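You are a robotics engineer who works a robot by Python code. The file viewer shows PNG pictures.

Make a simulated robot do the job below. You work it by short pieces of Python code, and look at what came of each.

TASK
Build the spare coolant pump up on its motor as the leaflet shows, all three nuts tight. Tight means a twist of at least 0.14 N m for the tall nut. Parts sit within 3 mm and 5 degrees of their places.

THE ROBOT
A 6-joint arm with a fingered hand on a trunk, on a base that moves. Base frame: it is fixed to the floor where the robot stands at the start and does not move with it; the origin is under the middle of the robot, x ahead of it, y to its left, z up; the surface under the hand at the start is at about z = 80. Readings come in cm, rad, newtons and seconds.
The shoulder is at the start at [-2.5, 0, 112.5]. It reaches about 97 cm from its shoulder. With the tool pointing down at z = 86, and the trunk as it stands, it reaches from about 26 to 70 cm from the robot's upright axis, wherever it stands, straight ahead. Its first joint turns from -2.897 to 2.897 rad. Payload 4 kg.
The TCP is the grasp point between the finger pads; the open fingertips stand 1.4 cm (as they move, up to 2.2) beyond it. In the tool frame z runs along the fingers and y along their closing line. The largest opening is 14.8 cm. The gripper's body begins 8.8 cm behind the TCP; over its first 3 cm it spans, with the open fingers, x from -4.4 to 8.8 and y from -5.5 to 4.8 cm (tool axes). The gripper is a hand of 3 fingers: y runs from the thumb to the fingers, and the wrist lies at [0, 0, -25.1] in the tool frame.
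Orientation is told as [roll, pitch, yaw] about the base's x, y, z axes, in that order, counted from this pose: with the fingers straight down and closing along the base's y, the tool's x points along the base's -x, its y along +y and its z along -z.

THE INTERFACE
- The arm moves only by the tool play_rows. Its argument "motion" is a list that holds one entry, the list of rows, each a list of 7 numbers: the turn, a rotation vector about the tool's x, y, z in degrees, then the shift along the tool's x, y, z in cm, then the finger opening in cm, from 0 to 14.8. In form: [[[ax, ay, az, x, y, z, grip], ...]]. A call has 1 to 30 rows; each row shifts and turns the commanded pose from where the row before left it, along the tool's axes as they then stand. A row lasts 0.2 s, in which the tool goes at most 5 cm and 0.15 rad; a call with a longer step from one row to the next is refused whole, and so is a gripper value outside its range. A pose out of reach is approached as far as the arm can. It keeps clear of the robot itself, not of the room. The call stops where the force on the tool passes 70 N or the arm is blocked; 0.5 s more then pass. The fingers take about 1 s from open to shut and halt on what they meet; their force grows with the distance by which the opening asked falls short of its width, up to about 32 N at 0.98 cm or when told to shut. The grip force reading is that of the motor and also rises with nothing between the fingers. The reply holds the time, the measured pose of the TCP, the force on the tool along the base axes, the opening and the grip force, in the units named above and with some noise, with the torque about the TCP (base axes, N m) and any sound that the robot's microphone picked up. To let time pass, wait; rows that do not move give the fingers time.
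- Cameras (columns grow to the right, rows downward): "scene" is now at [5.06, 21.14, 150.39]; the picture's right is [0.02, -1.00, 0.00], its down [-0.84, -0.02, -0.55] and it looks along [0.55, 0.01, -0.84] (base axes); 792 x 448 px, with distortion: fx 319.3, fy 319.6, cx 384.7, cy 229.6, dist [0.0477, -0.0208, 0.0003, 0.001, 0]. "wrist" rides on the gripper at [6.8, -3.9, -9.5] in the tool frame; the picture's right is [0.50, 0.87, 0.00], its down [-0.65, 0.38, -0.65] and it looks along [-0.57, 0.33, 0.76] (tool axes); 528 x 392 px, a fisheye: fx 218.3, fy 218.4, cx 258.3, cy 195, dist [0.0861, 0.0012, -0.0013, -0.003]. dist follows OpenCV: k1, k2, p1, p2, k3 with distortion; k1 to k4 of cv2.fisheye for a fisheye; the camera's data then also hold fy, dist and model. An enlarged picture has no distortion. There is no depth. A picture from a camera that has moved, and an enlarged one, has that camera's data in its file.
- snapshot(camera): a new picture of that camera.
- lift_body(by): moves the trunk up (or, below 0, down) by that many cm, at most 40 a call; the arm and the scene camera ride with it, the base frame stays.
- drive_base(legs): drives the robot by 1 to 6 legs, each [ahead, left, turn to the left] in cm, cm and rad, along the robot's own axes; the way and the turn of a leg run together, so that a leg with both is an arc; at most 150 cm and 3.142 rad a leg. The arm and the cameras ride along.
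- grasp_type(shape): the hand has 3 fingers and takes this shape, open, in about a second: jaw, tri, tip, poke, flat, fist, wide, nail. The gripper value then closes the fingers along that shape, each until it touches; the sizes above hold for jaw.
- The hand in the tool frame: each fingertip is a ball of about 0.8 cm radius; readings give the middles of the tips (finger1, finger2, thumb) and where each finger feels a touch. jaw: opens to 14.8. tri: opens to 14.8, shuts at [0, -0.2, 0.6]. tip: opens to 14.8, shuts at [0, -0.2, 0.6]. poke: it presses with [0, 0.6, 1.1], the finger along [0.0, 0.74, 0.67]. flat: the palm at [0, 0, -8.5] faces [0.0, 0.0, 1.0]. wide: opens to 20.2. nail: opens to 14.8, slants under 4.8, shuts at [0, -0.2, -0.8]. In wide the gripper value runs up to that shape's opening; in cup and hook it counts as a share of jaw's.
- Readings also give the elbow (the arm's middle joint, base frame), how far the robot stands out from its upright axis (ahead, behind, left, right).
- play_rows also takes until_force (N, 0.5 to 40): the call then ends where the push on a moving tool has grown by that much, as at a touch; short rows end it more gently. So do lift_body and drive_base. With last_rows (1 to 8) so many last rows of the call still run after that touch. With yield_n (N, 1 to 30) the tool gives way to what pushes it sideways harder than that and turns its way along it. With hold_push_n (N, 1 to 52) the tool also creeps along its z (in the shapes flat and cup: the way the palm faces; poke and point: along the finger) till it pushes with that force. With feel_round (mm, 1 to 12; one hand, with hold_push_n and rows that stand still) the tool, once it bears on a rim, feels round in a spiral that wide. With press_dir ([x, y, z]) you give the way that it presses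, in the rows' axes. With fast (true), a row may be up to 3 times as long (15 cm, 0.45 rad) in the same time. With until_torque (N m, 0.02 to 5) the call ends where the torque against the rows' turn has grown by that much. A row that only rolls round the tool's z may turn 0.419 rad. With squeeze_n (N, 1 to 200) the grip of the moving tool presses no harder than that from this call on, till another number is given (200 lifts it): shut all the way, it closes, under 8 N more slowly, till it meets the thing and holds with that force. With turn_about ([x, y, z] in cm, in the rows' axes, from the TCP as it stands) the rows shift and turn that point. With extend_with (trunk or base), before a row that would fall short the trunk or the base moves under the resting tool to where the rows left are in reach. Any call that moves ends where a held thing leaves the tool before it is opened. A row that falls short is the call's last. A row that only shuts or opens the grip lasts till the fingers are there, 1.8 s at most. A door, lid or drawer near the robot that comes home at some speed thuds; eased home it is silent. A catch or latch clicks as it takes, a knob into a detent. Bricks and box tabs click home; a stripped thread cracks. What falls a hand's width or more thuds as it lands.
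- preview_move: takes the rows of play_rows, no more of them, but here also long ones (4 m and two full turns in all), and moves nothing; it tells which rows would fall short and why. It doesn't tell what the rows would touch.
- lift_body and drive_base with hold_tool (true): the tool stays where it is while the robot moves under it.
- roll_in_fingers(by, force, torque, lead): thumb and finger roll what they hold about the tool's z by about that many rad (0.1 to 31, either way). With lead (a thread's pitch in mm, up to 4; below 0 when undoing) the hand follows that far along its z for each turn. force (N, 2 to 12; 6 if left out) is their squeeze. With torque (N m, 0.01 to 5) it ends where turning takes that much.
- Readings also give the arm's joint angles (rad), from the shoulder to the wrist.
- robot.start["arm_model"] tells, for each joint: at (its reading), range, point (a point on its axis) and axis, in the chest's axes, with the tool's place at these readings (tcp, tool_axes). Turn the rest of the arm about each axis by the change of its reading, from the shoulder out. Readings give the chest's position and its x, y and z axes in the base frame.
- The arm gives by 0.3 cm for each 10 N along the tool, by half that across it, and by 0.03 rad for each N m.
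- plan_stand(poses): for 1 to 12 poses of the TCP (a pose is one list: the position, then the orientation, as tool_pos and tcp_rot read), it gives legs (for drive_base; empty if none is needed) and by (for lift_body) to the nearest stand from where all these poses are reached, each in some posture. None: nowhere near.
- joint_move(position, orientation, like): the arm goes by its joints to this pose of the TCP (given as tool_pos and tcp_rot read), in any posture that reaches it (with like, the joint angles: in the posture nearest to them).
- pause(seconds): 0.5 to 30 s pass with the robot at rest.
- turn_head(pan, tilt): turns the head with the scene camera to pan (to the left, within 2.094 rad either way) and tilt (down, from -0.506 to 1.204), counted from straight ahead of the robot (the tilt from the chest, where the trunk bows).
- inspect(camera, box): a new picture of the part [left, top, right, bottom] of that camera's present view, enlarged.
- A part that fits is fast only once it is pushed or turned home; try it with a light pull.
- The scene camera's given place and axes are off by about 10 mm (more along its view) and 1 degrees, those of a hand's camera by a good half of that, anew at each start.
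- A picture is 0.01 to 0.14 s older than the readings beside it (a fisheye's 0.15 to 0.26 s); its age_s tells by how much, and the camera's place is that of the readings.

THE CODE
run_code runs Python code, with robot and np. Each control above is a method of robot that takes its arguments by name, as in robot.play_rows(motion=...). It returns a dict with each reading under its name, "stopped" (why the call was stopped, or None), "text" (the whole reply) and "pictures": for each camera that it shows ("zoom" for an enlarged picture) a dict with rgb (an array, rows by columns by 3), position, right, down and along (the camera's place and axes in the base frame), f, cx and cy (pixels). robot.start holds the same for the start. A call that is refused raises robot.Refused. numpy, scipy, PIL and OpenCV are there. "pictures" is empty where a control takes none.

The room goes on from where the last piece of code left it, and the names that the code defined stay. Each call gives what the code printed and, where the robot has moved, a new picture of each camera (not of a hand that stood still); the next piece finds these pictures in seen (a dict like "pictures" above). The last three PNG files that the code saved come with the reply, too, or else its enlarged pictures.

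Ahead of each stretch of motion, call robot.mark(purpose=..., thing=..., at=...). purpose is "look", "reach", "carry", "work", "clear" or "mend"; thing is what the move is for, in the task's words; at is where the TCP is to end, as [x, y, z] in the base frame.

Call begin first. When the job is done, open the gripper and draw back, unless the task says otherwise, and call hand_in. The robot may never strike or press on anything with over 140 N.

Request:
begin()

```text
The code runs in /workdir/runs/start0.
t: 0.0
tool_pos: [38.89, -12.57, 122.77]
tcp_rot: [-0.001, -0.001, 0.0]
ft_force: [0.0, -0.5, 1.0]
torque: [-0.01, 0.01, 0.04]
opening: 14.78
finger_force: 0.1
shape: jaw
fingertips: [[7.12, 4.13, 0.59], [-7.12, 4.12, 0.63], [0.02, -8.18, 0.6]]
joint angles: [0.332, -0.002, 0.0, 1.593, 0.044, 1.424, -1.906]
elbow: [5.75, -1.29, 148.94]
trunk travel left (down, up): [-27.4, 4.2]
robot x, y, heading: [0.02, -0.29, 0.001]
stands out: [47.2, 27.8, 33.3, 26.0]
chest position: [-5.39, -0.01, 112.77]
chest axes: [[0.9911, 0.0, -0.1328], [0.0, 1.0, 0.0], [0.1328, 0.0, 0.9911]]
head pan, tilt: [0.017, 0.993]
at 0 s; pictures: scene, wrist
```

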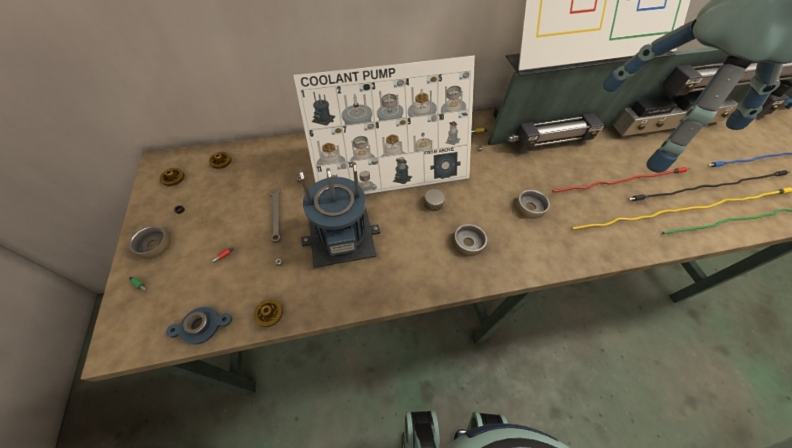

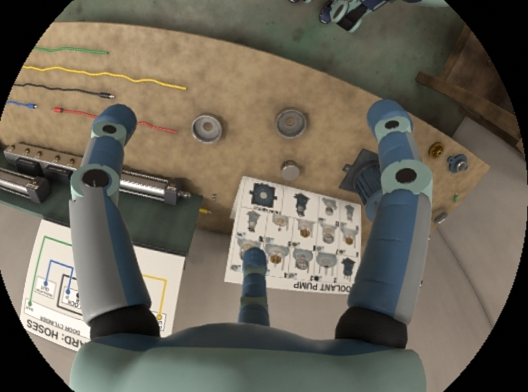

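```python
r=robot.inspect(camera="scene", box=[290,50,480,200])
print(r['text'])
print(robot.start.keys())
print(robot.start['arm_model'])
```

```text
3.02 times; it has an f, cx and cy of its own
dict_keys(['stopped', 'text', 't', 'tool_pos', 'tcp_rot', 'ft_force', 'torque', 'opening', 'finger_force', 'shape', 'fingertips', 'joint angles', 'elbow', 'trunk travel left (down, up)', 'robot x, y, heading', 'stands out', 'chest position', 'chest axes', 'head pan, tilt', 'pictures', 'arm_model'])
{'at': [0.33109, -0.00157, 0.0, 1.59296, 0.04398, 1.42367, -1.90555], 'range': [[-2.86234, 2.86234], [-1.46608, 2.05949], [0.0, 0.0], [0.03491, 2.56563], [-2.86234, 2.86234], [-2.00713, 2.00713], [-3.00197, 3.00197]], 'point': [[3.0, 0.0, -16.75], [3.0, 0.0, 0.0], [2.98, 0.01, 11.23], [6.54, -1.22, 37.45], [17.07, -4.84, 41.02], [39.29, -12.47, 40.53], [40.23, -12.47, 33.6]], 'axis': [[0.0, 0.0, -1.0], [0.325, 0.9457, 0.0], [0.0, 0.0, 0.0], [0.325, 0.9457, 0.0], [0.9455, -0.325, -0.0207], [0.3256, 0.9445, 0.0439], [0.1335, 0.0, -0.9911]], 'slides': [False, False, False, False, False, False, False], 'tcp': [42.64, -12.47, 15.69], 'tool_axes': [[-0.9911, -0.0001, -0.1335], [-0.0001, 1.0, 0.0], [0.1335, 0.0, -0.9911]]}
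at 0 s; pictures: 002_zoom.png
```

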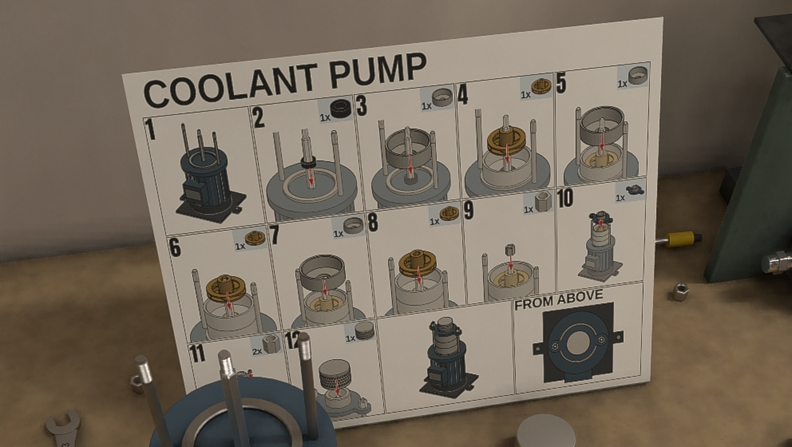

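```python
from PIL import Image
import cv2
def zoom(cam,box,name=None):
    r=robot.inspect(camera=cam, box=box)
    p=r['pictures']['zoom']
    if name: Image.fromarray(p['rgb']).save(name)
    return p
a=zoom('scene',[315,70,405,125],'z1.png')
b=zoom('scene',[385,62,475,120],'z2.png')
c=zoom('scene',[320,105,410,165],'z3.png')
print({k:v for k,v in a.items() if k!='rgb'}, a['rgb'].shape)
```

```text
{'position': array([  5.06,  21.14, 150.39]), 'right': array([ 0.0182, -0.9998,  0.    ]), 'down': array([-0.8379, -0.0153, -0.5456]), 'along': array([ 0.5455,  0.0099, -0.8381]), 'f': 2643.6, 'cx': 599.5, 'cy': 1306.8, 'age_s': 0.044} (447, 792, 3)
at 0 s; pictures: z1.png, z2.png, z3.png
```

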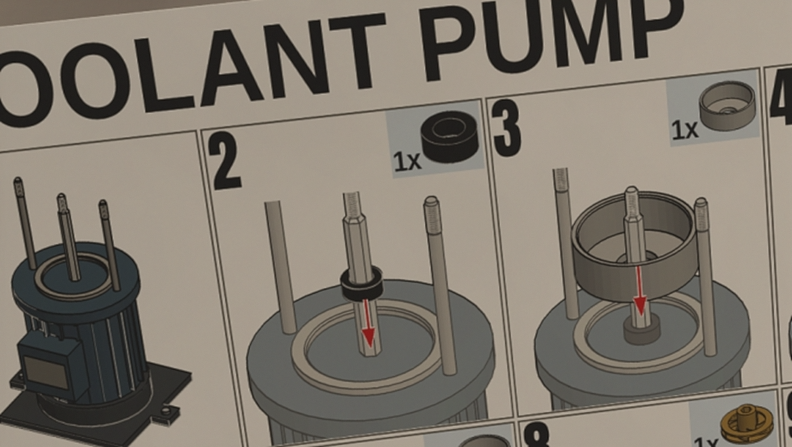

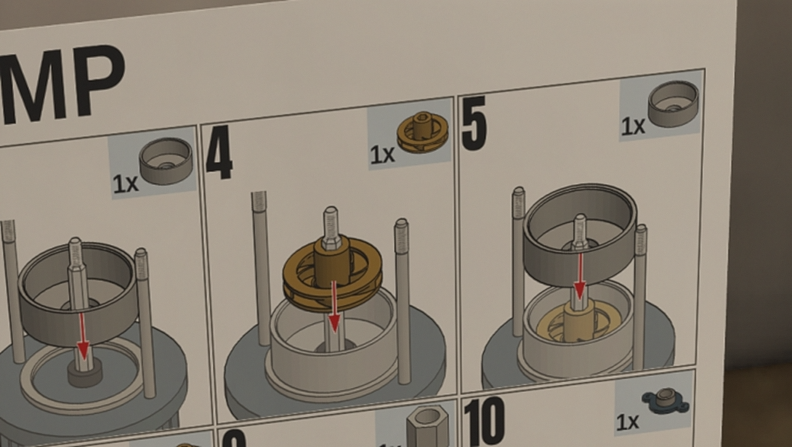

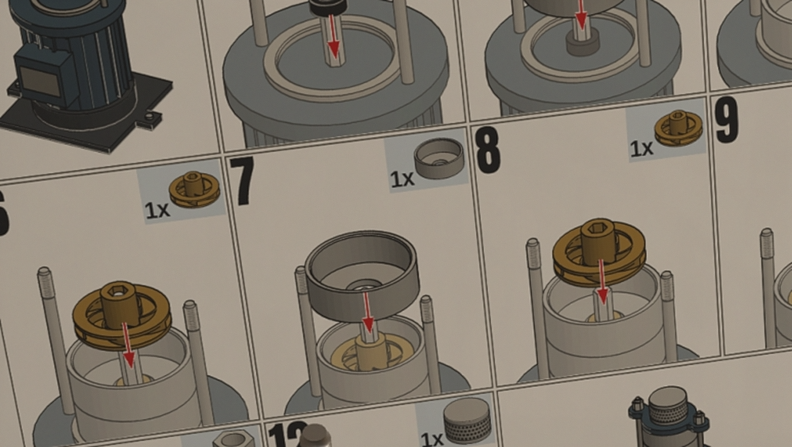

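```python
a=zoom('scene',[390,100,475,150],'z1.png')
b=zoom('scene',[320,145,410,205],'z2.png')
c=zoom('scene',[385,135,475,195],'z3.png')
```

```text
at 0 s; pictures: z1.png, z2.png, z3.png
```

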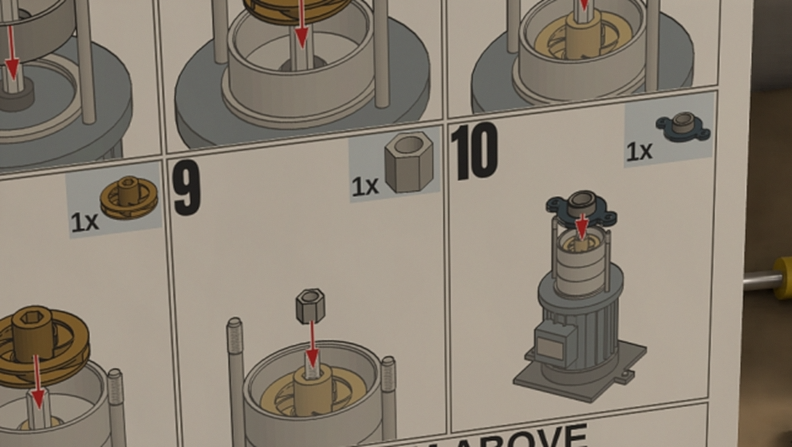

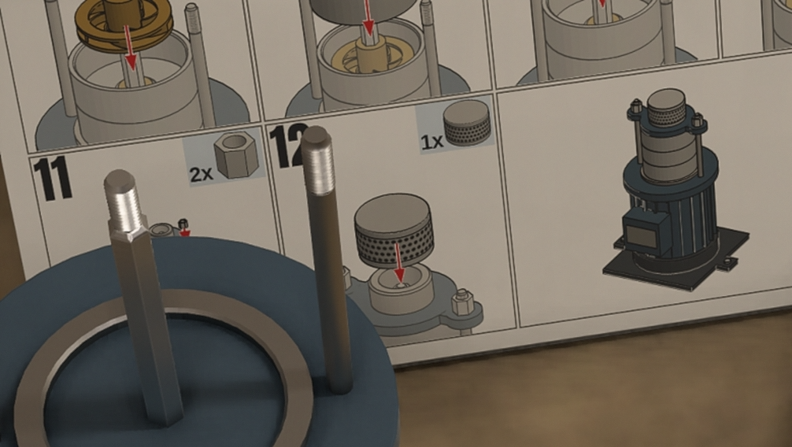

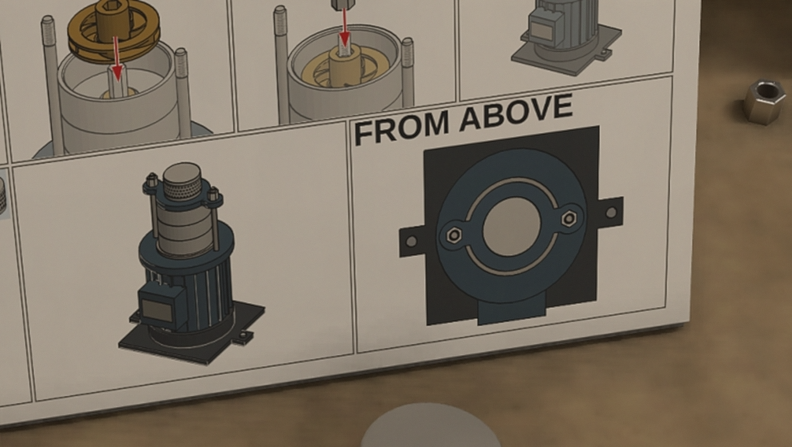

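```python
a=zoom('scene',[110,135,300,260],'z1.png')
b=zoom('scene',[110,235,310,355],'z2.png')
c=zoom('scene',[260,160,420,275],'z3.png')
```

```text
at 0 s; pictures: z1.png, z2.png, z3.png
```

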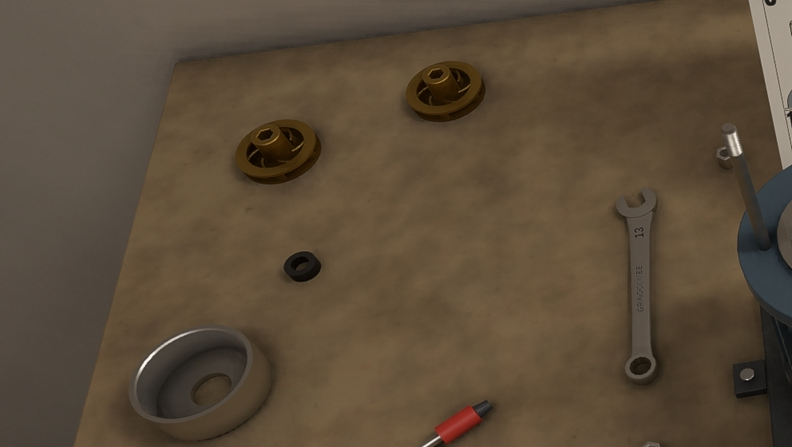

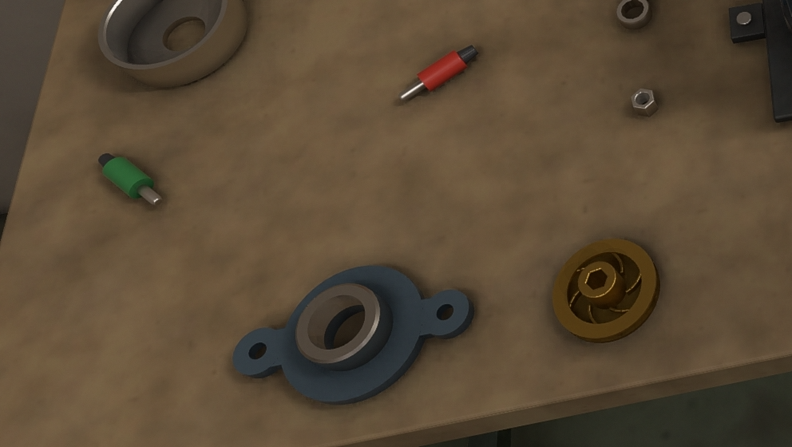

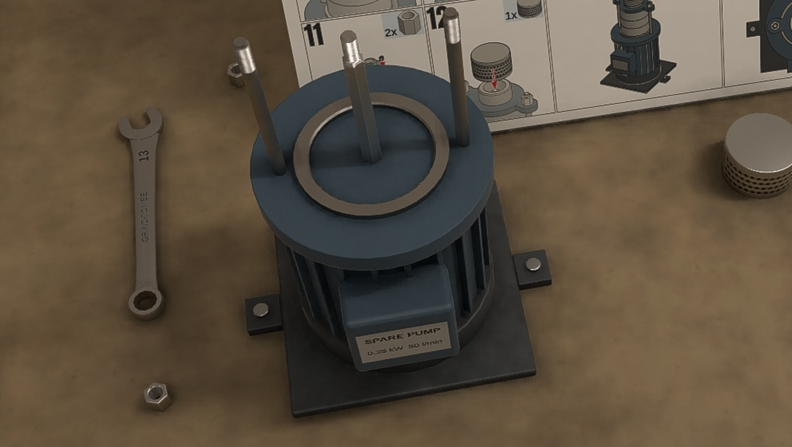

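```python
a=zoom('scene',[264,250,294,272],'z1.png')
b=zoom('scene',[285,165,315,187],'z2.png')
c=zoom('scene',[466,137,496,159],'z3.png')
for p in (a,b,c): print(p['f'],p['cx'],p['cy'])
```

```text
5000.2 2043.8 -265.2
5000.2 1717.4 1058.9
5000.2 -1100.0 1490.6
at 0 s; pictures: z1.png, z2.png, z3.png
```

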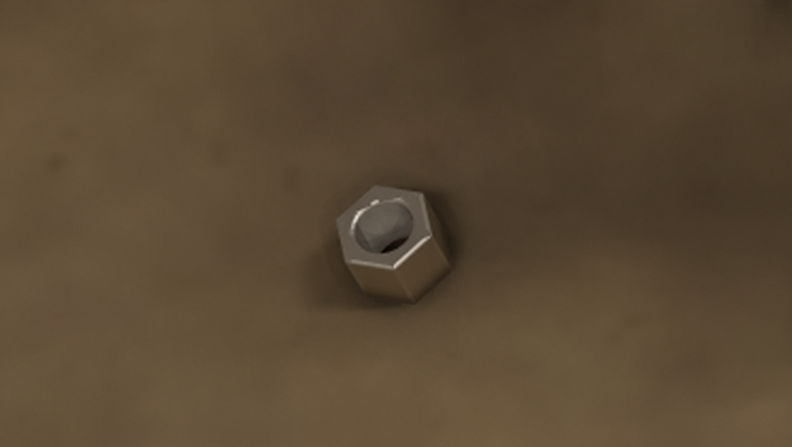

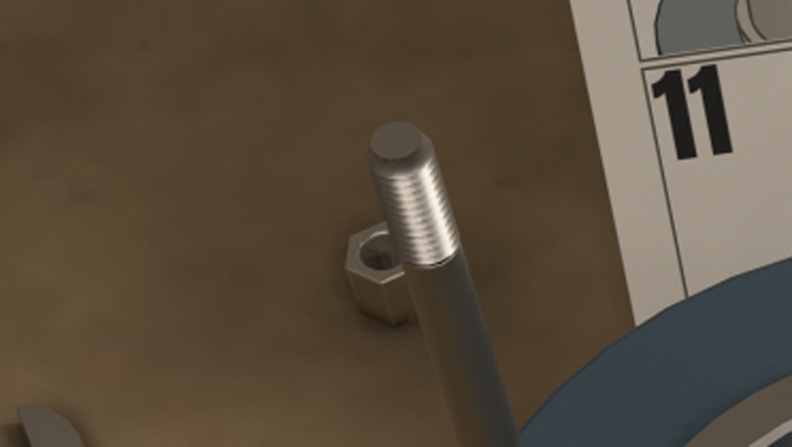

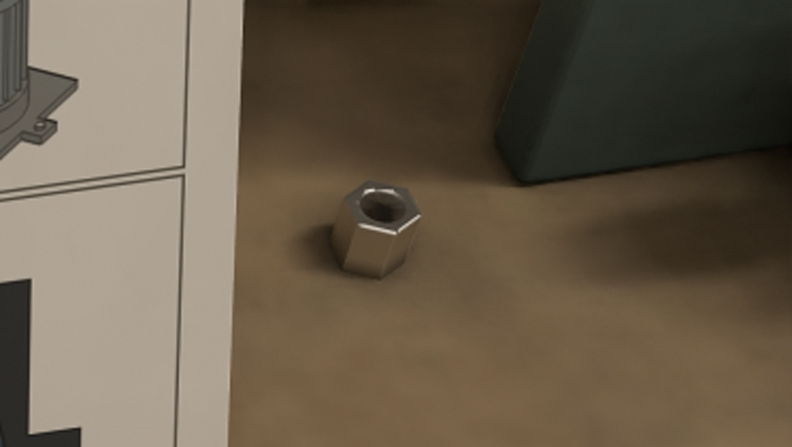

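```python
a=zoom('scene',[410,130,570,265],'z1.png')
b=zoom('wrist',[220,170,380,300],'z2.png')
c=zoom('wrist',[300,185,360,235],'z3.png')
for p in (a,b,c): print(p['f'],p['cx'],p['cy'])
```

```text
1062.6 50.4 329.5
633.5 118.9 127.0
1734.9 -334.6 136.0
at 0 s; pictures: z1.png, z2.png, z3.png
```

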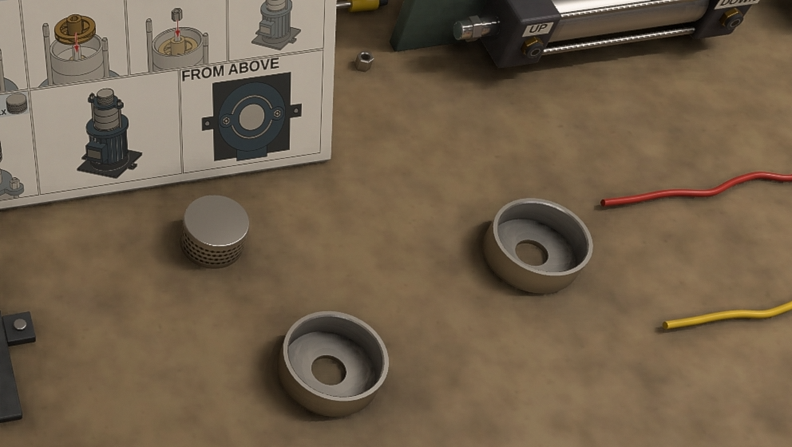

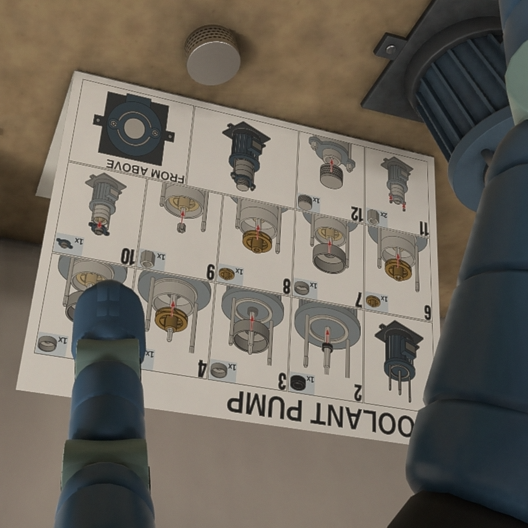

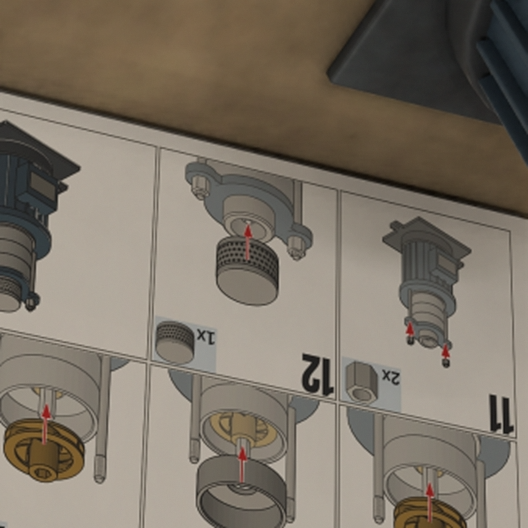

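```python
from scipy.optimize import least_squares
from scipy.spatial.transform import Rotation as Rot
np.set_printoptions(precision=3,suppress=True,linewidth=160)
S0=robot.start['pictures']['scene']; W0=robot.start['pictures']['wrist']
print({k:v for k,v in S0.items() if k!='rgb'}); print({k:v for k,v in W0.items() if k!='rgb'})
def axes(p): return np.array([p['right'],p['down'],p['along']],float)
def ray(p,u,v):
    m=p.get('model')
    K=np.array([[p['f'],0,p['cx']],[0,p.get('fy',p['f']),p['cy']],[0,0,1.]])
    pt=np.array([[[u,v]]],float)
    if 'dist' in p and p['dist'] is not None:
        if 'fish' in str(m): xy=cv2.fisheye.undistortPoints(pt,K,np.array(p['dist'],float))[0,0]
        else: xy=cv2.undistortPoints(pt,K,np.array(p['dist'],float))[0,0]
    else: xy=np.array([(u-p['cx'])/p['f'],(v-p['cy'])/p['f']])
    d=np.array([xy[0],xy[1],1])@axes(p); return d/np.linalg.norm(d)
def onz(p,u,v,z):
    d=ray(p,u,v); o=np.array(p['position'],float); return o+d*(z-o[2])/d[2]
def proj(p,X):
    X=np.atleast_2d(np.array(X,float)); c=(X-np.array(p['position']))@np.linalg.inv(axes(p))
    K=np.array([[p['f'],0,p['cx']],[0,p.get('fy',p['f']),p['cy']],[0,0,1.]])
    if 'dist' in p and p['dist'] is not None:
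        if 'fish' in str(p.get('model')): return cv2.fisheye.projectPoints(c.reshape(-1,1,3),np.zeros(3),np.zeros(3),K,np.array(p['dist'],float))[0].reshape(-1,2)
        return cv2.projectPoints(c,np.zeros(3),np.zeros(3),K,np.array(p['dist'],float))[0].reshape(-1,2)
    return np.c_[p['cx']+p['f']*c[:,0]/c[:,2],p['cy']+p['f']*c[:,1]/c[:,2]]
def mk(f,cx,cy,base=S0):
    return dict(position=base['position'],right=base['right'],down=base['down'],along=base['along'],f=f,cx=cx,cy=cy)
def hgt(p,top,bot,z=80):
    B=onz(p,*bot,z)
    s=least_squares(lambda h:(proj(p,B+[0,0,h[0]])[0]-top),[1.0]); return B,s.x[0],s.fun
A=mk(5000.2,2043.8,-265.2);B=mk(5000.2,1717.4,1058.9);C=mk(5000.2,-1100,1490.6)
for t,b in [((432,236),(451,267)),((393,267),(414,302)),((346,262),(365,293))]: print('A',hgt(A,t,b))
for t,b in [((346,265),(358,308)),((380,283),(394,326))]: print('B',hgt(B,t,b))
for t,b in [((358,227),(343,270)),((396,234),(381,278)),((421,213),(405,258)),((346,198),(331,240))]: print('C',hgt(C,t,b))
for n,(u,v) in dict(seal=(179.5,209.5),bowlL=(150,243),imp1=(172,178),imp2=(220,161),imp3=(268,313),cover=(199,326),bowlM=(470,242),bowlR=(532,206),strainer=(433,202),span_open=(275,195),span_ring=(276,238),motorL=(305,241),motorR=(376,229),corner=(81,379),cornerb=(142,150),edge=(790,243),leafL=(330,203),leafR=(470,179)).items():
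    print(n,onz(S0,u,v,80))
```

```text
{'position': array([  5.06,  21.14, 150.39]), 'right': array([ 0.018, -1.   ,  0.   ]), 'down': array([-0.838, -0.015, -0.546]), 'along': array([ 0.545,  0.01 , -0.838]), 'f': 319.3, 'cx': 384.7, 'cy': 229.6, 'fy': 319.6, 'dist': array([ 0.048, -0.021,  0.   ,  0.001,  0.   ]), 'model': 'radial', 'age_s': 0.044}
{'position': array([ 32.12, -16.43, 132.2 ]), 'right': array([-0.501,  0.865, -0.002]), 'down': array([0.654, 0.38 , 0.655]), 'along': array([ 0.567,  0.327, -0.756]), 'f': 218.3, 'cx': 258.3, 'cy': 195.0, 'fy': 218.4, 'dist': array([ 0.086,  0.001, -0.001, -0.003]), 'model': 'fisheye', 'age_s': 0.233}
A (array([40.446, 46.805, 80.   ]), np.float64(1.0677728033034832), array([ 0.649, -0.379]))
A (array([39.827, 47.266, 80.   ]), np.float64(1.1963328543266936), array([-0.158,  0.096]))
A (array([39.969, 48.064, 80.   ]), np.float64(1.057257120206937), array([-0.211,  0.131]))
B (array([67.092, 47.578, 80.   ]), np.float64(1.1582574003579504), array([-2.321,  0.787]))
B (array([66.664, 46.836, 80.   ]), np.float64(1.1796703767789198), array([-0.239,  0.079]))
C (array([80.481, -6.31 , 80.   ]), np.float64(1.1425203610341064), array([-1.027, -0.331]))
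C (array([80.267, -7.036, 80.   ]), np.float64(1.1638155359922842), array([-0.371, -0.123]))
C (array([80.845, -7.598, 80.   ]), np.float64(1.19226824865607), array([-0.815, -0.273]))
C (array([81.332, -6.188, 80.   ]), np.float64(1.1180517414070592), array([-1.507, -0.479]))
seal [56.351 77.552 80.   ]
bowlL [45.794 81.002 80.   ]
imp1 [67.533 83.751 80.   ]
imp2 [74.653 72.14  80.   ]
imp3 [28.208 47.636 80.   ]
cover [25.206 61.854 80.   ]
bowlM [47.497  0.111 80.   ]
bowlR [ 59.306 -18.137  80.   ]
strainer [60.273  8.706 80.   ]
span_open [61.925 53.065 80.   ]
span_ring [47.791 49.914 80.   ]
motorL [47.02  42.348 80.   ]
motorR [51.022 24.266 80.   ]
corner [14.581 81.46  80.   ]
cornerb [78.64  96.987 80.   ]
edge [ 48.771 -79.12   80.   ]
leafL [59.405 37.324 80.   ]
leafR [68.924 -2.577 80.   ]
at 0 s; pictures: none, as the robot has not moved
```

```python
a=zoom('scene',[405,108,445,148],None)
b=zoom('scene',[325,155,365,185],None)
c=zoom('scene',[345,160,385,195],None)
Image.fromarray(np.vstack([a['rgb'],b['rgb'],c['rgb']])).save('z1.png')
d=zoom('wrist',[270,130,400,230],'z2.png')
d=zoom('wrist',[170,90,330,240],'z3.png')
```

```text
at 0 s; pictures: z1.png, z2.png, z3.png
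```

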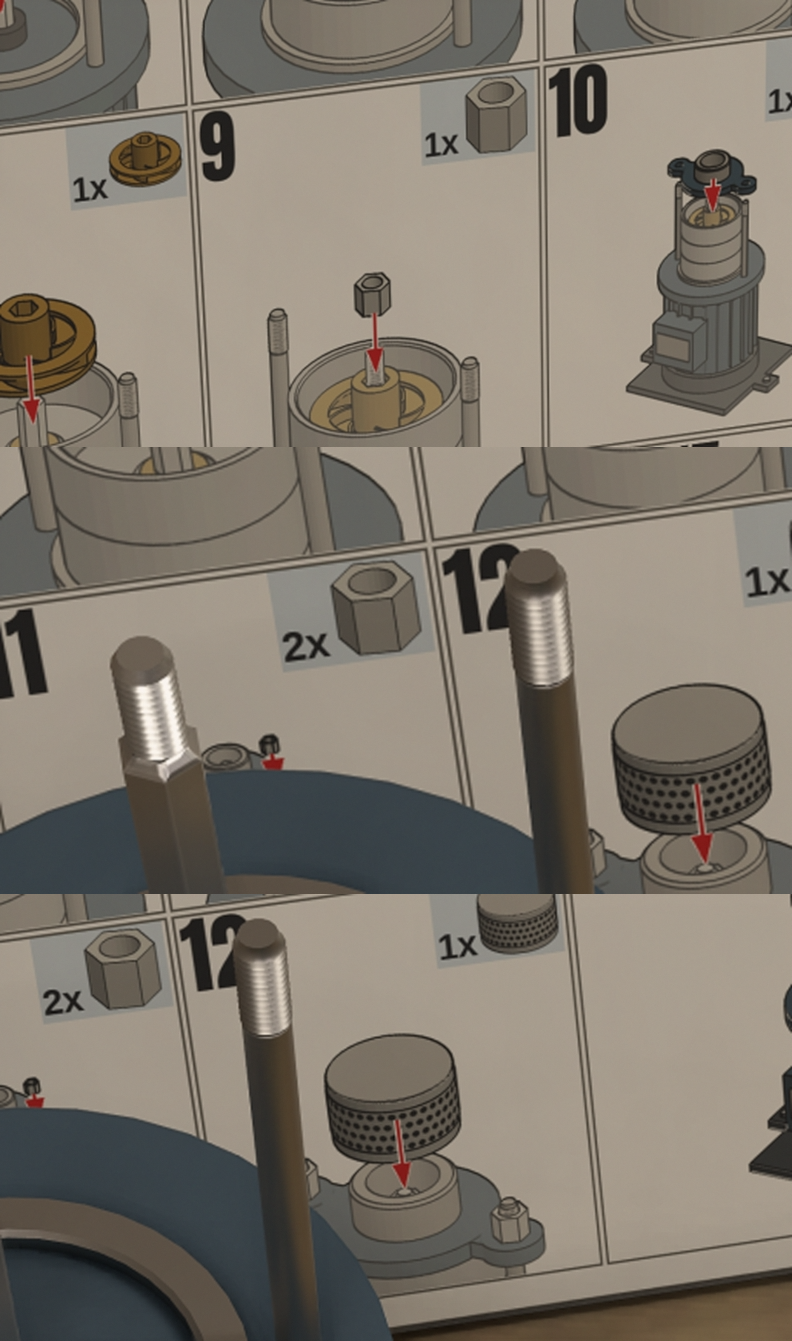

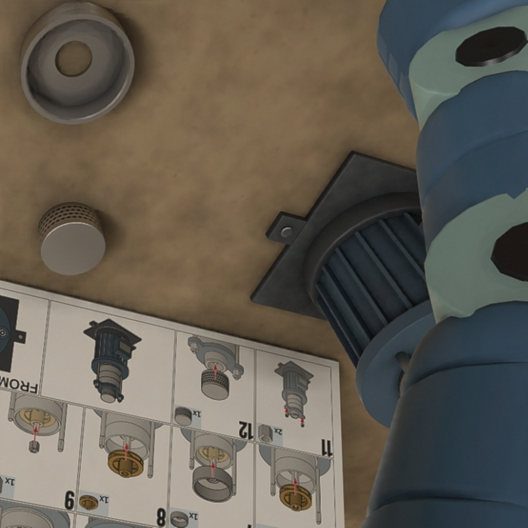

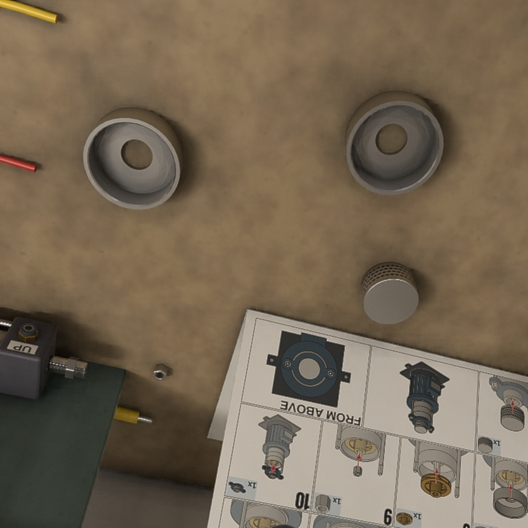

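```python
Z={}
def zz(key,cam,box,name=None):
    p=zoom(cam,box,name); Z[key]=p; print(key,p['f'],p['cx'],p['cy'],p['rgb'].shape); return p
zz('m_top','scene',[292,163,372,230],'z1.png')
zz('m_base','scene',[295,218,387,270],'z2.png')
zz('m_shaft','scene',[315,165,350,205],'z3.png')
```

```text
m_top 2136.9 747.7 444.3 (447, 792, 3)
m_base 2751.7 771.3 99.7 (447, 792, 3)
m_shaft 3578.9 980.2 722.2 (447, 792, 3)
at 0 s; pictures: z1.png, z2.png, z3.png
```

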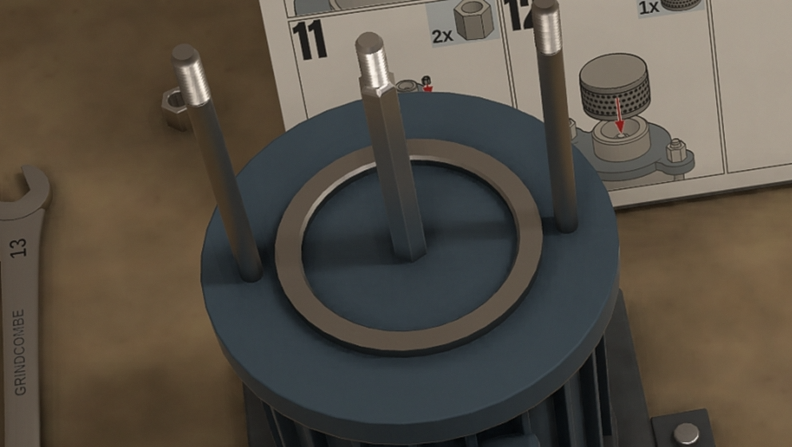

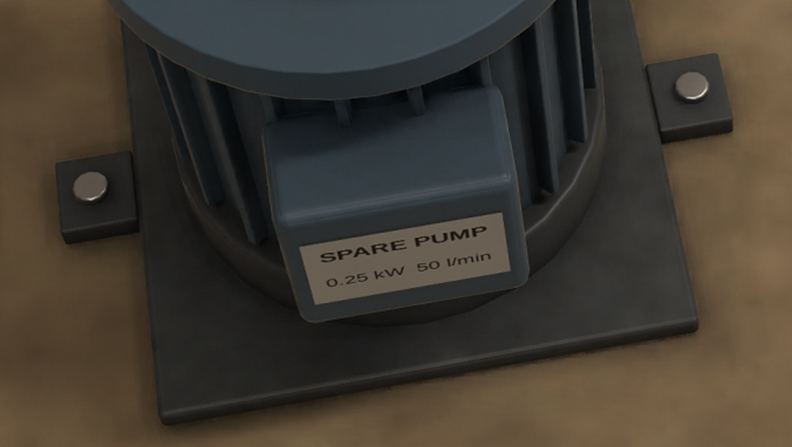

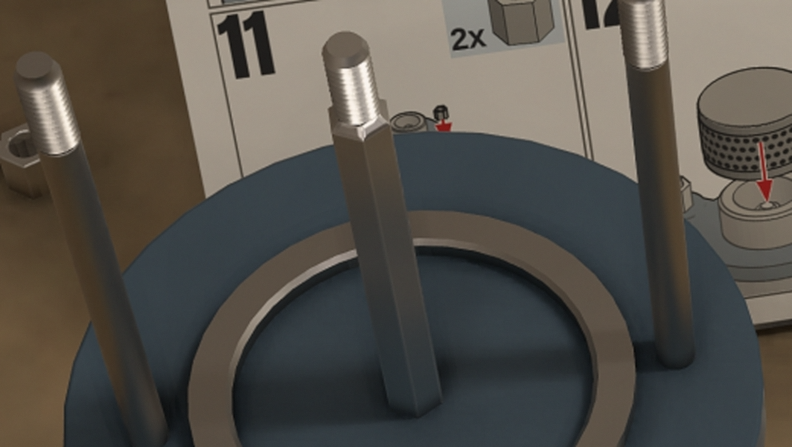

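```python
p=Z['m_base']
L=onz(p,91,186,81.1);R_=onz(p,692,85,81.1);print(L,R_,(L+R_)/2,np.linalg.norm(L-R_))
print(onz(p,162,423,80),onz(p,698,331,80))
M=(L+R_)/2
p=Z['m_top']
def hon(p,xy,uv,z0=95):
    s=least_squares(lambda h:(proj(p,[xy[0],xy[1],h[0]])[0]-uv),[z0]); return s.x[0],s.fun
zf,e=hon(p,M,(409,251));print('flange',zf,e)
print('shaft top',hon(p,M,(368,42)),'hex top',hon(p,M,(377,86)))
RL=onz(p,251,274,zf);RR=onz(p,567,227,zf);print(RL,RR,np.linalg.norm(RL-RR),(RL+RR)/2)
print('rod tops',hon(p,RL,(183,53)),hon(p,RL,(198,98)),hon(p,RR,(544,3)))
for uv in [(275,255),(543,235),(302,255),(518,238),(201,275),(619,250)]:
    print(np.linalg.norm((onz(p,*uv,zf+(0.3 if 260<uv[0]<550 else 0))-M)[:2]))
for nm,poses in dict(seal=[[56.4,77.6,80.6,0,0,0],[49,33.3,112,0,0,0]],imp2=[[74.7,72.1,82,0,0,0]],imp1=[[67.5,83.8,82,0,0,0]],nutC=[[81,-6.8,80.6,0,0,0]],left=[[56.4,77.6,80.6,0,0,0],[49,33.3,112,0,0,0],[74.7,72.1,82,0,0,0],[67.5,83.8,82,0,0,0],[45.8,81,82,0,0,0],[28.2,47.6,82,0,0,0]]).items():
    r=robot.plan_stand(poses=poses); print(nm,r['text'])
```

```text
[46.763 41.93  81.1  ] [50.645 24.359 81.1  ] [48.704 33.144 81.1  ] 17.994960118785404
[39.625 39.044 80.   ] [42.851 23.947 80.   ]
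flange 94.71635646035459 [-0.693  0.148]
shaft top (np.float64(104.50025239709335), array([-4.282,  0.917])) hex top (np.float64(102.63082569002368), array([-3.879,  0.831]))
[47.662 38.201 94.716] [49.817 27.969 94.716] 10.456646716954083 [48.74  33.085 94.716]
rod tops (np.float64(105.0551892849723), array([-2.071,  0.659])) (np.float64(103.14825037157887), array([-2.697,  0.858])) (np.float64(105.08332652074465), array([-2.12 ,  0.238]))
4.317764594331884
4.47148808778372
3.436604411098088
3.6451417437756595
6.781564444618247
6.957506417050474
seal legs: [[22.5, 37.5, 0.0]]
by: -20.0
imp2 legs: [[30.0, 105.0, 0.0]]
by: 0.0
imp1 legs: [[30.0, 105.0, 0.0]]
by: 0.0
nutC legs: [[30.0, 7.5, 0.0]]
by: -20.0
left legs: None
by: None
at 0 s; pictures: scene, wrist
```

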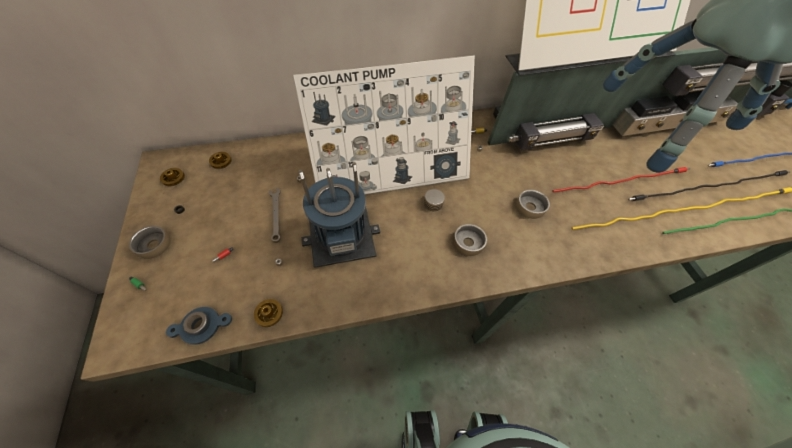

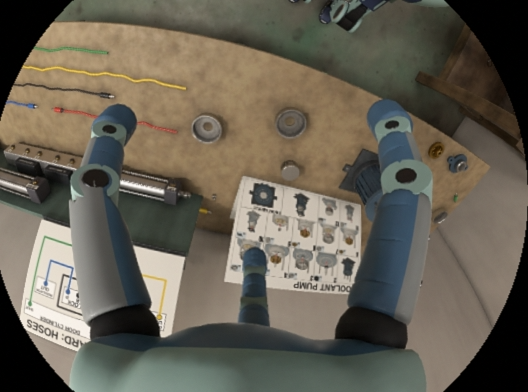

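```python
zz('w_base','wrist',[260,0,460,110],'z1.png')
zz('s_base','scene',[340,270,680,448],'z2.png')
zz('s_left','scene',[0,250,340,448],'z3.png')
print(robot.preview_move(motion=[[[0,0,0,-31,0,41,14.8]]])['text'])
print(robot.preview_move(motion=[[[0,0,0,-41,0,41,14.8]]])['text'])
```

```text
w_base 247.1 -2.2 529.8 (528, 528, 3)
s_base 762.1 106.4 -79.1 (447, 792, 3)
s_left 731.6 881.4 -45.4 (447, 792, 3)
would fall short: row 1 (row 1: the arm is stretched; short by 2.0 cm and 0.0 rad; no clear posture reaches the last pose from here; it does with the base 10.0 cm ahead and 0.0 to the left; it does with the tool turned by [0.0, -0.524, 0.0] rad about the base axes; with extend_with the robot looks for a place from which the rows are in reach)
fingertips at the last pose, as now bent (base frame): [[62.8, -8.4, 81.2], [77.0, -8.4, 81.2], [69.9, -20.7, 81.2]]
would fall short: row 1 (row 1: the arm is stretched; short by 15.8 cm and 0.0 rad; no clear posture reaches the last pose from here; it does with the base 20.0 cm ahead and 0.0 to the left; with extend_with the robot looks for a place from which the rows are in reach)
fingertips at the last pose, as now bent (base frame): [[72.8, -8.4, 81.2], [87.0, -8.4, 81.2], [79.9, -20.7, 81.2]]
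at 0 s; pictures: scene, wrist, z1.png, z2.png, z3.png
```

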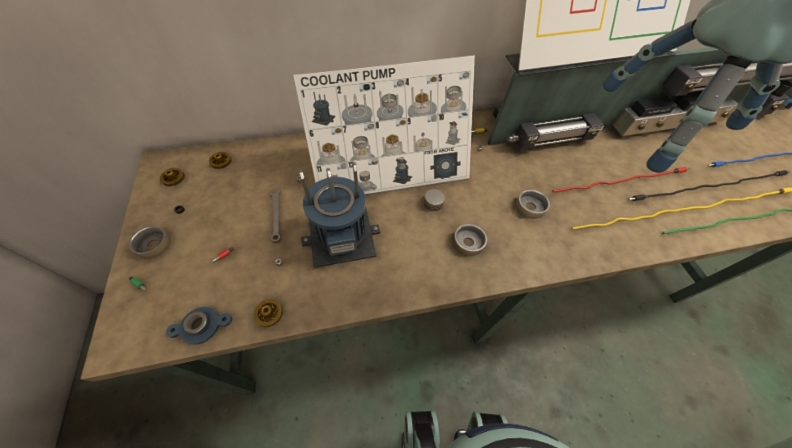

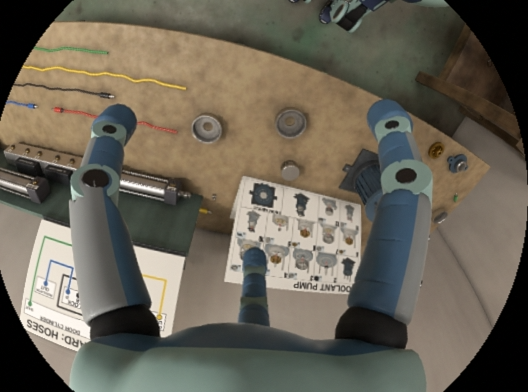

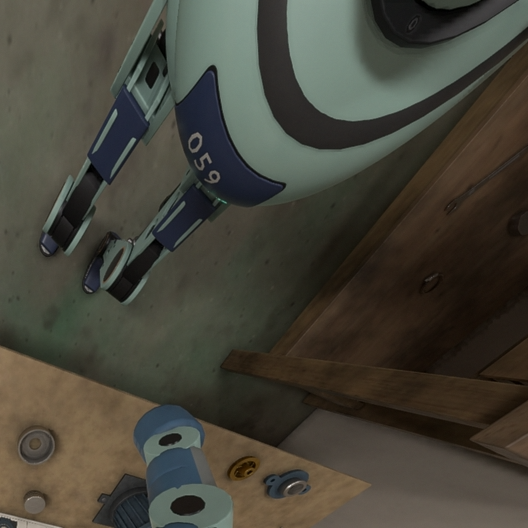

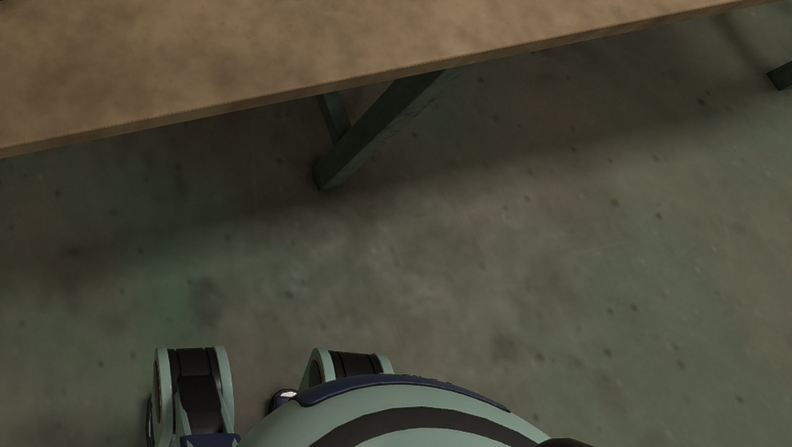

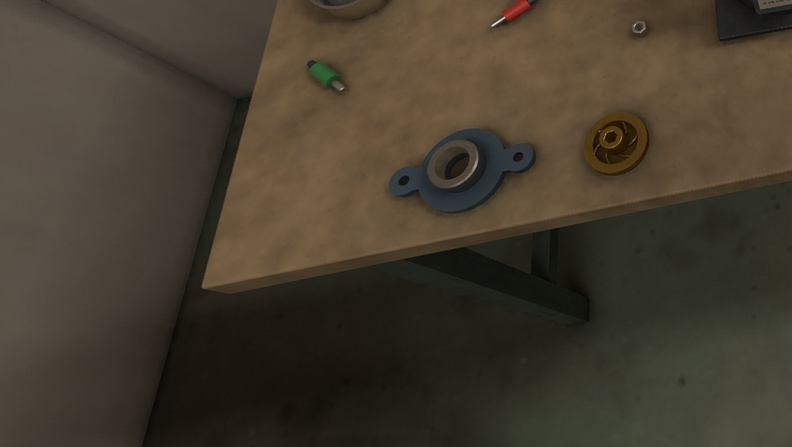

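```python
n=np.array([160.6,34.2]);n/=np.linalg.norm(n);t=np.array([-n[1],n[0]]);print(n,np.arctan2(n[1],n[0]))
def uv(X): return np.round([X[:2]@n,X[:2]@t],1)
p=Z['w_base']
for nm,q in dict(woodfoot=(222,362),wood2=(272,350),wood3=(400,185),wood4=(505,50),wall=(282,443),wall2=(312,408),footR=(48,252),footL=(90,290)).items():
    X=onz(p,*q,0);print(nm,X,uv(X))
p=Z['s_left']
for nm,q in dict(wall=(143,445),wallcorner=(238,98),leg=(588,322)).items():
    X=onz(p,*q,0);print(nm,X,uv(X))
p=Z['s_base']
for nm,q in dict(leg=(322,190)).items():
    X=onz(p,*q,0);print(nm,X,uv(X))
# triangulate body front and the knees
def tri(obs):
    A=np.zeros((3,3));b=np.zeros(3)
    for p,(u,v) in obs:
        d=ray(p,u,v);P=np.eye(3)-np.outer(d,d);A+=P;b+=P@np.array(p['position'])
    X=np.linalg.solve(A,b)
    return X,[round(float(np.linalg.norm(np.cross(ray(p,*q),X-p['position']))),2) for p,q in obs]
print('body',tri([(Z['s_base'],(405,378)),(Z['w_base'],(205,165))]))
print('kneeR',tri([(Z['s_base'],(352,352)),(Z['w_base'],(62,248))]))
print('kneeL',tri([(Z['s_base'],(192,350)),(Z['w_base'],(120,298))]))
zz('w_base2','wrist',[380,20,528,230],'z1.png')
```

```text
[0.978 0.208] 0.2098172811718359
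woodfoot [-4.335 77.511  0.   ] [11.9 76.7]
wood2 [-17.647  91.846   0.   ] [ 1.9 93.5]
wood3 [-59.642  78.877   0.   ] [-41.9  89.6]
wood4 [-80.563  72.489   0.   ] [-63.7  87.7]
wall [  0.155 142.657   0.   ] [ 29.9 139.5]
wall2 [-15.863 135.25    0.   ] [ 12.7 135.6]
footR [ 8.235 -9.722  0.   ] [  6.  -11.2]
footL [ 7.971 10.28   0.   ] [9.9 8.4]
wall [  0.747 147.159   0.   ] [ 31.4 143.8]
wallcorner [ 63.186 162.161   0.   ] [ 95.6 145.4]
leg [20.939 75.662  0.   ] [36.2 69.6]
leg [ 42.234 -19.472   0.   ] [ 37.3 -27.8]
body (array([ 8.034, -1.969, 81.482]), [0.02, 0.02])
kneeR (array([12.852, -9.432, 40.143]), [0.45, 0.45])
kneeL (array([12.35 , 10.417, 39.907]), [0.02, 0.02])
w_base2 123.1 263.8 263.8 (528, 528, 3)
at 0 s; pictures: z1.png
```

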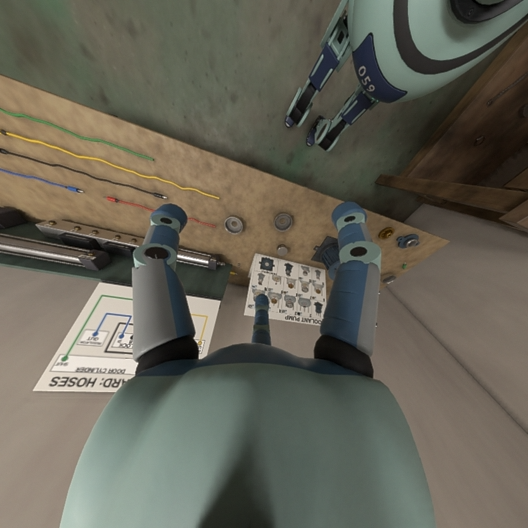

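```python
robot.mark(purpose="look",thing="room beside the bench",at=[38.9,-12.6,122.8])
r=robot.turn_head(pan=1.1,tilt=0.6);print(r['text'])
```

```text
t: 1.7
tool_pos: [38.89, -12.57, 122.77]
tcp_rot: [-0.001, -0.001, 0.0]
ft_force: [-0.4, 0.3, -0.1]
torque: [0.0, 0.0, -0.02]
opening: 14.78
finger_force: 0.0
shape: jaw
fingertips: [[7.12, 4.13, 0.59], [-7.12, 4.12, 0.63], [0.02, -8.18, 0.6]]
joint angles: [0.332, -0.002, 0.0, 1.593, 0.044, 1.424, -1.906]
elbow: [5.75, -1.29, 148.94]
trunk travel left (down, up): [-27.4, 4.2]
robot x, y, heading: [0.02, -0.29, 0.001]
stands out: [47.2, 27.8, 40.5, 26.0]
chest position: [-5.39, -0.01, 112.77]
chest axes: [[0.9911, 0.0, -0.1329], [0.0, 1.0, 0.0], [0.1329, 0.0, 0.9911]]
head pan, tilt: [1.101, 0.6]
at 2 s; pictures: scene, wrist
```

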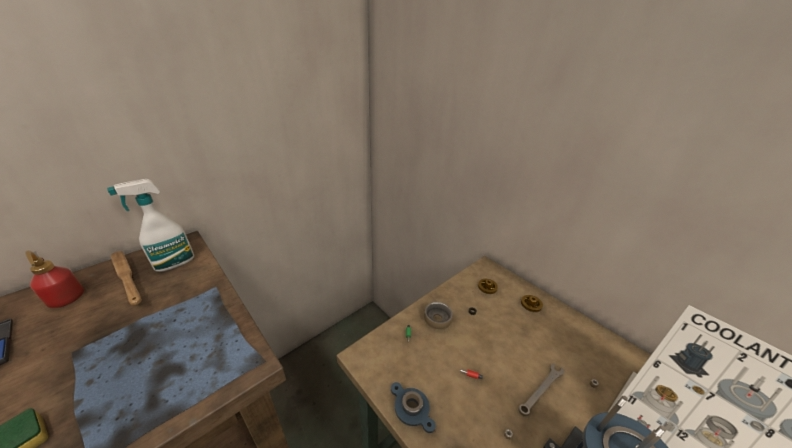

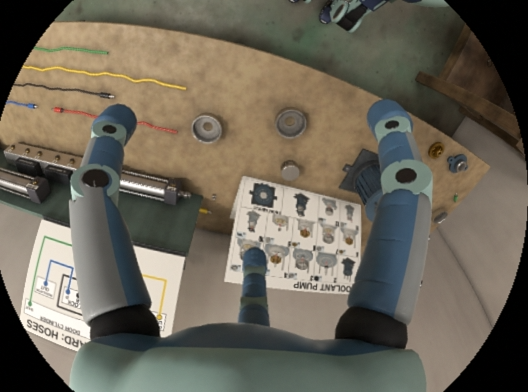

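```python
S1=seen['scene'];print({k:v for k,v in S1.items() if k!='rgb'})
for z in (80,90): print('bench corner',uv(onz(S1,283,370,z)))
zz('nB1','scene',[583,373,607,391],'z1.png')
zz('nA1','scene',[497,424,521,442],'z2.png')
zz('far1','scene',[420,270,550,335],'z3.png')
```

```text
{'position': array([  1.8 ,  29.99, 153.97]), 'right': array([ 0.892, -0.453,  0.   ]), 'down': array([-0.256, -0.503, -0.825]), 'along': array([ 0.374,  0.736, -0.565]), 'f': 319.3, 'cx': 384.7, 'cy': 229.6, 'fy': 319.6, 'dist': array([ 0.048, -0.021,  0.   ,  0.001,  0.   ]), 'model': 'radial', 'age_s': 0.036}
bench corner [17.6 81. ]
bench corner [16.3 74. ]
nB1 5000.2 -2818.7 -2105.3 (447, 792, 3)
nA1 5000.2 -1508.1 -2892.8 (447, 792, 3)
far1 1974.7 -217.0 -223.2 (447, 792, 3)
at 2 s; pictures: z1.png, z2.png, z3.png
```

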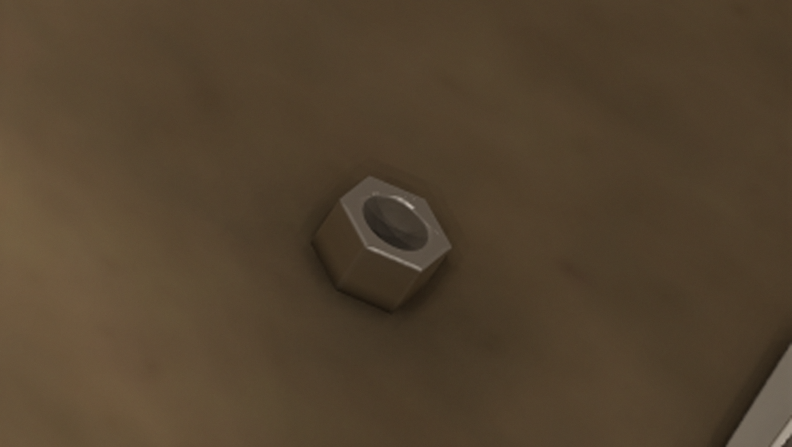

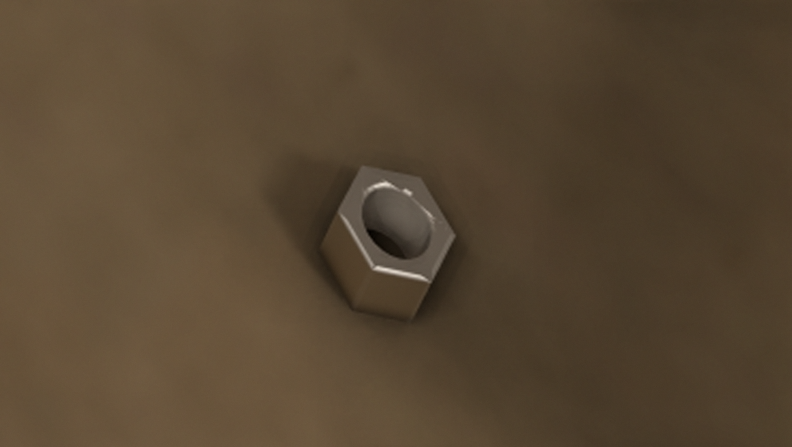

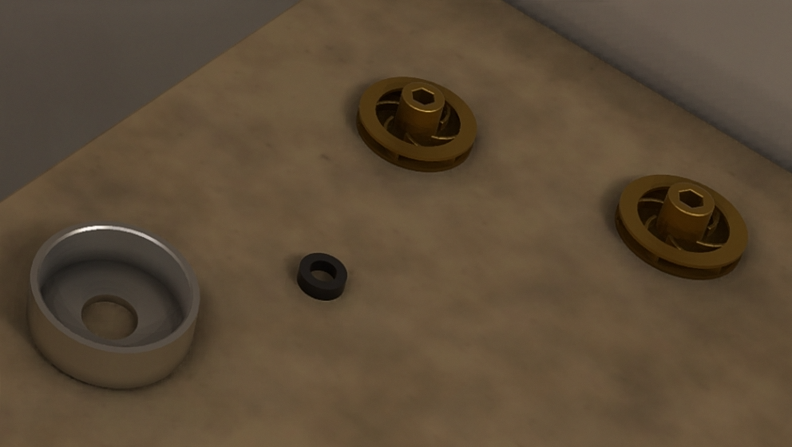

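```python
def fithex(p,top,bot,z=80,cw=True):
    c0=onz(p,*np.mean(top,0),z+1.1)
    a0=np.arctan2(*(onz(p,*top[0],z+1.1)-c0)[[1,0]])
    def f(x):
        cx,cy,a,R,h=x;res=[]
        for i,q in enumerate(top):
            an=a-i*np.pi/3;res+=list(proj(p,[cx+R*np.cos(an),cy+R*np.sin(an),z+h])[0]-q)
        for i,q in bot.items():
            an=a-i*np.pi/3;res+=list(proj(p,[cx+R*np.cos(an),cy+R*np.sin(an),z])[0]-q)
        return res
    s=least_squares(f,[c0[0],c0[1],a0,.75,1.1]);x=s.x
    print('xy',x[:2],'corner deg',round(np.degrees(x[2])%60,1),'AF',round(x[3]*np.sqrt(3),3),'h',round(x[4],3),'h/AF',round(x[4]/x[3]/np.sqrt(3),3),'rms',np.std(s.fun).round(2));return x
fithex(Z['nB1'],[(370,176),(423,196),(452,247),(421,270),(367,247),(340,199)],{5:(311,242),4:(337,289),3:(392,312)})
fithex(Z['nA1'],[(362,166),(418,176),(456,235),(431,282),(374,270),(339,213)],{5:(320,249),4:(354,309),3:(412,321)})
fithex(A,[(375,185),(422,193),(432,236),(393,267),(346,262),(337,217)],{2:(451,267),3:(414,302),4:(365,293)})
fithex(C,[(372,181),(407,187),(421,213),(396,234),(358,227),(346,198)],{2:(405,258),3:(381,278),4:(343,270),5:(331,240)})
def big(p,box,k,name):
    l,t_,r,b=box
    im=cv2.resize(p['rgb'][t_:b,l:r],None,fx=k,fy=k,interpolation=cv2.INTER_CUBIC);Image.fromarray(im).save(name)
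zz('bowlL1','scene',[420,298,482,333],'z1.png')
zz('imp1_1','scene',[472,276,504,296],'z2.png')
zz('imp2_1','scene',[516,293,548,313],'z3.png')
```

```text
xy [65.305 46.142] corner deg 3.4 AF 1.313 h 1.197 h/AF 0.912 rms 1.1
xy [39.209 46.853] corner deg 22.2 AF 1.321 h 1.13 h/AF 0.855 rms 1.08
xy [40.56  47.565] corner deg 21.1 AF 1.338 h 1.127 h/AF 0.843 rms 0.93
xy [81.038 -6.895] corner deg 12.2 AF 1.313 h 1.166 h/AF 0.888 rms 1.42
bowlL1 4098.6 -449.1 -871.2 (447, 792, 3)
imp1_1 5000.2 -1209.2 -652.9 (447, 792, 3)
imp2_1 5000.2 -1881.1 -910.9 (447, 792, 3)
at 2 s; pictures: z1.png, z2.png, z3.png
```

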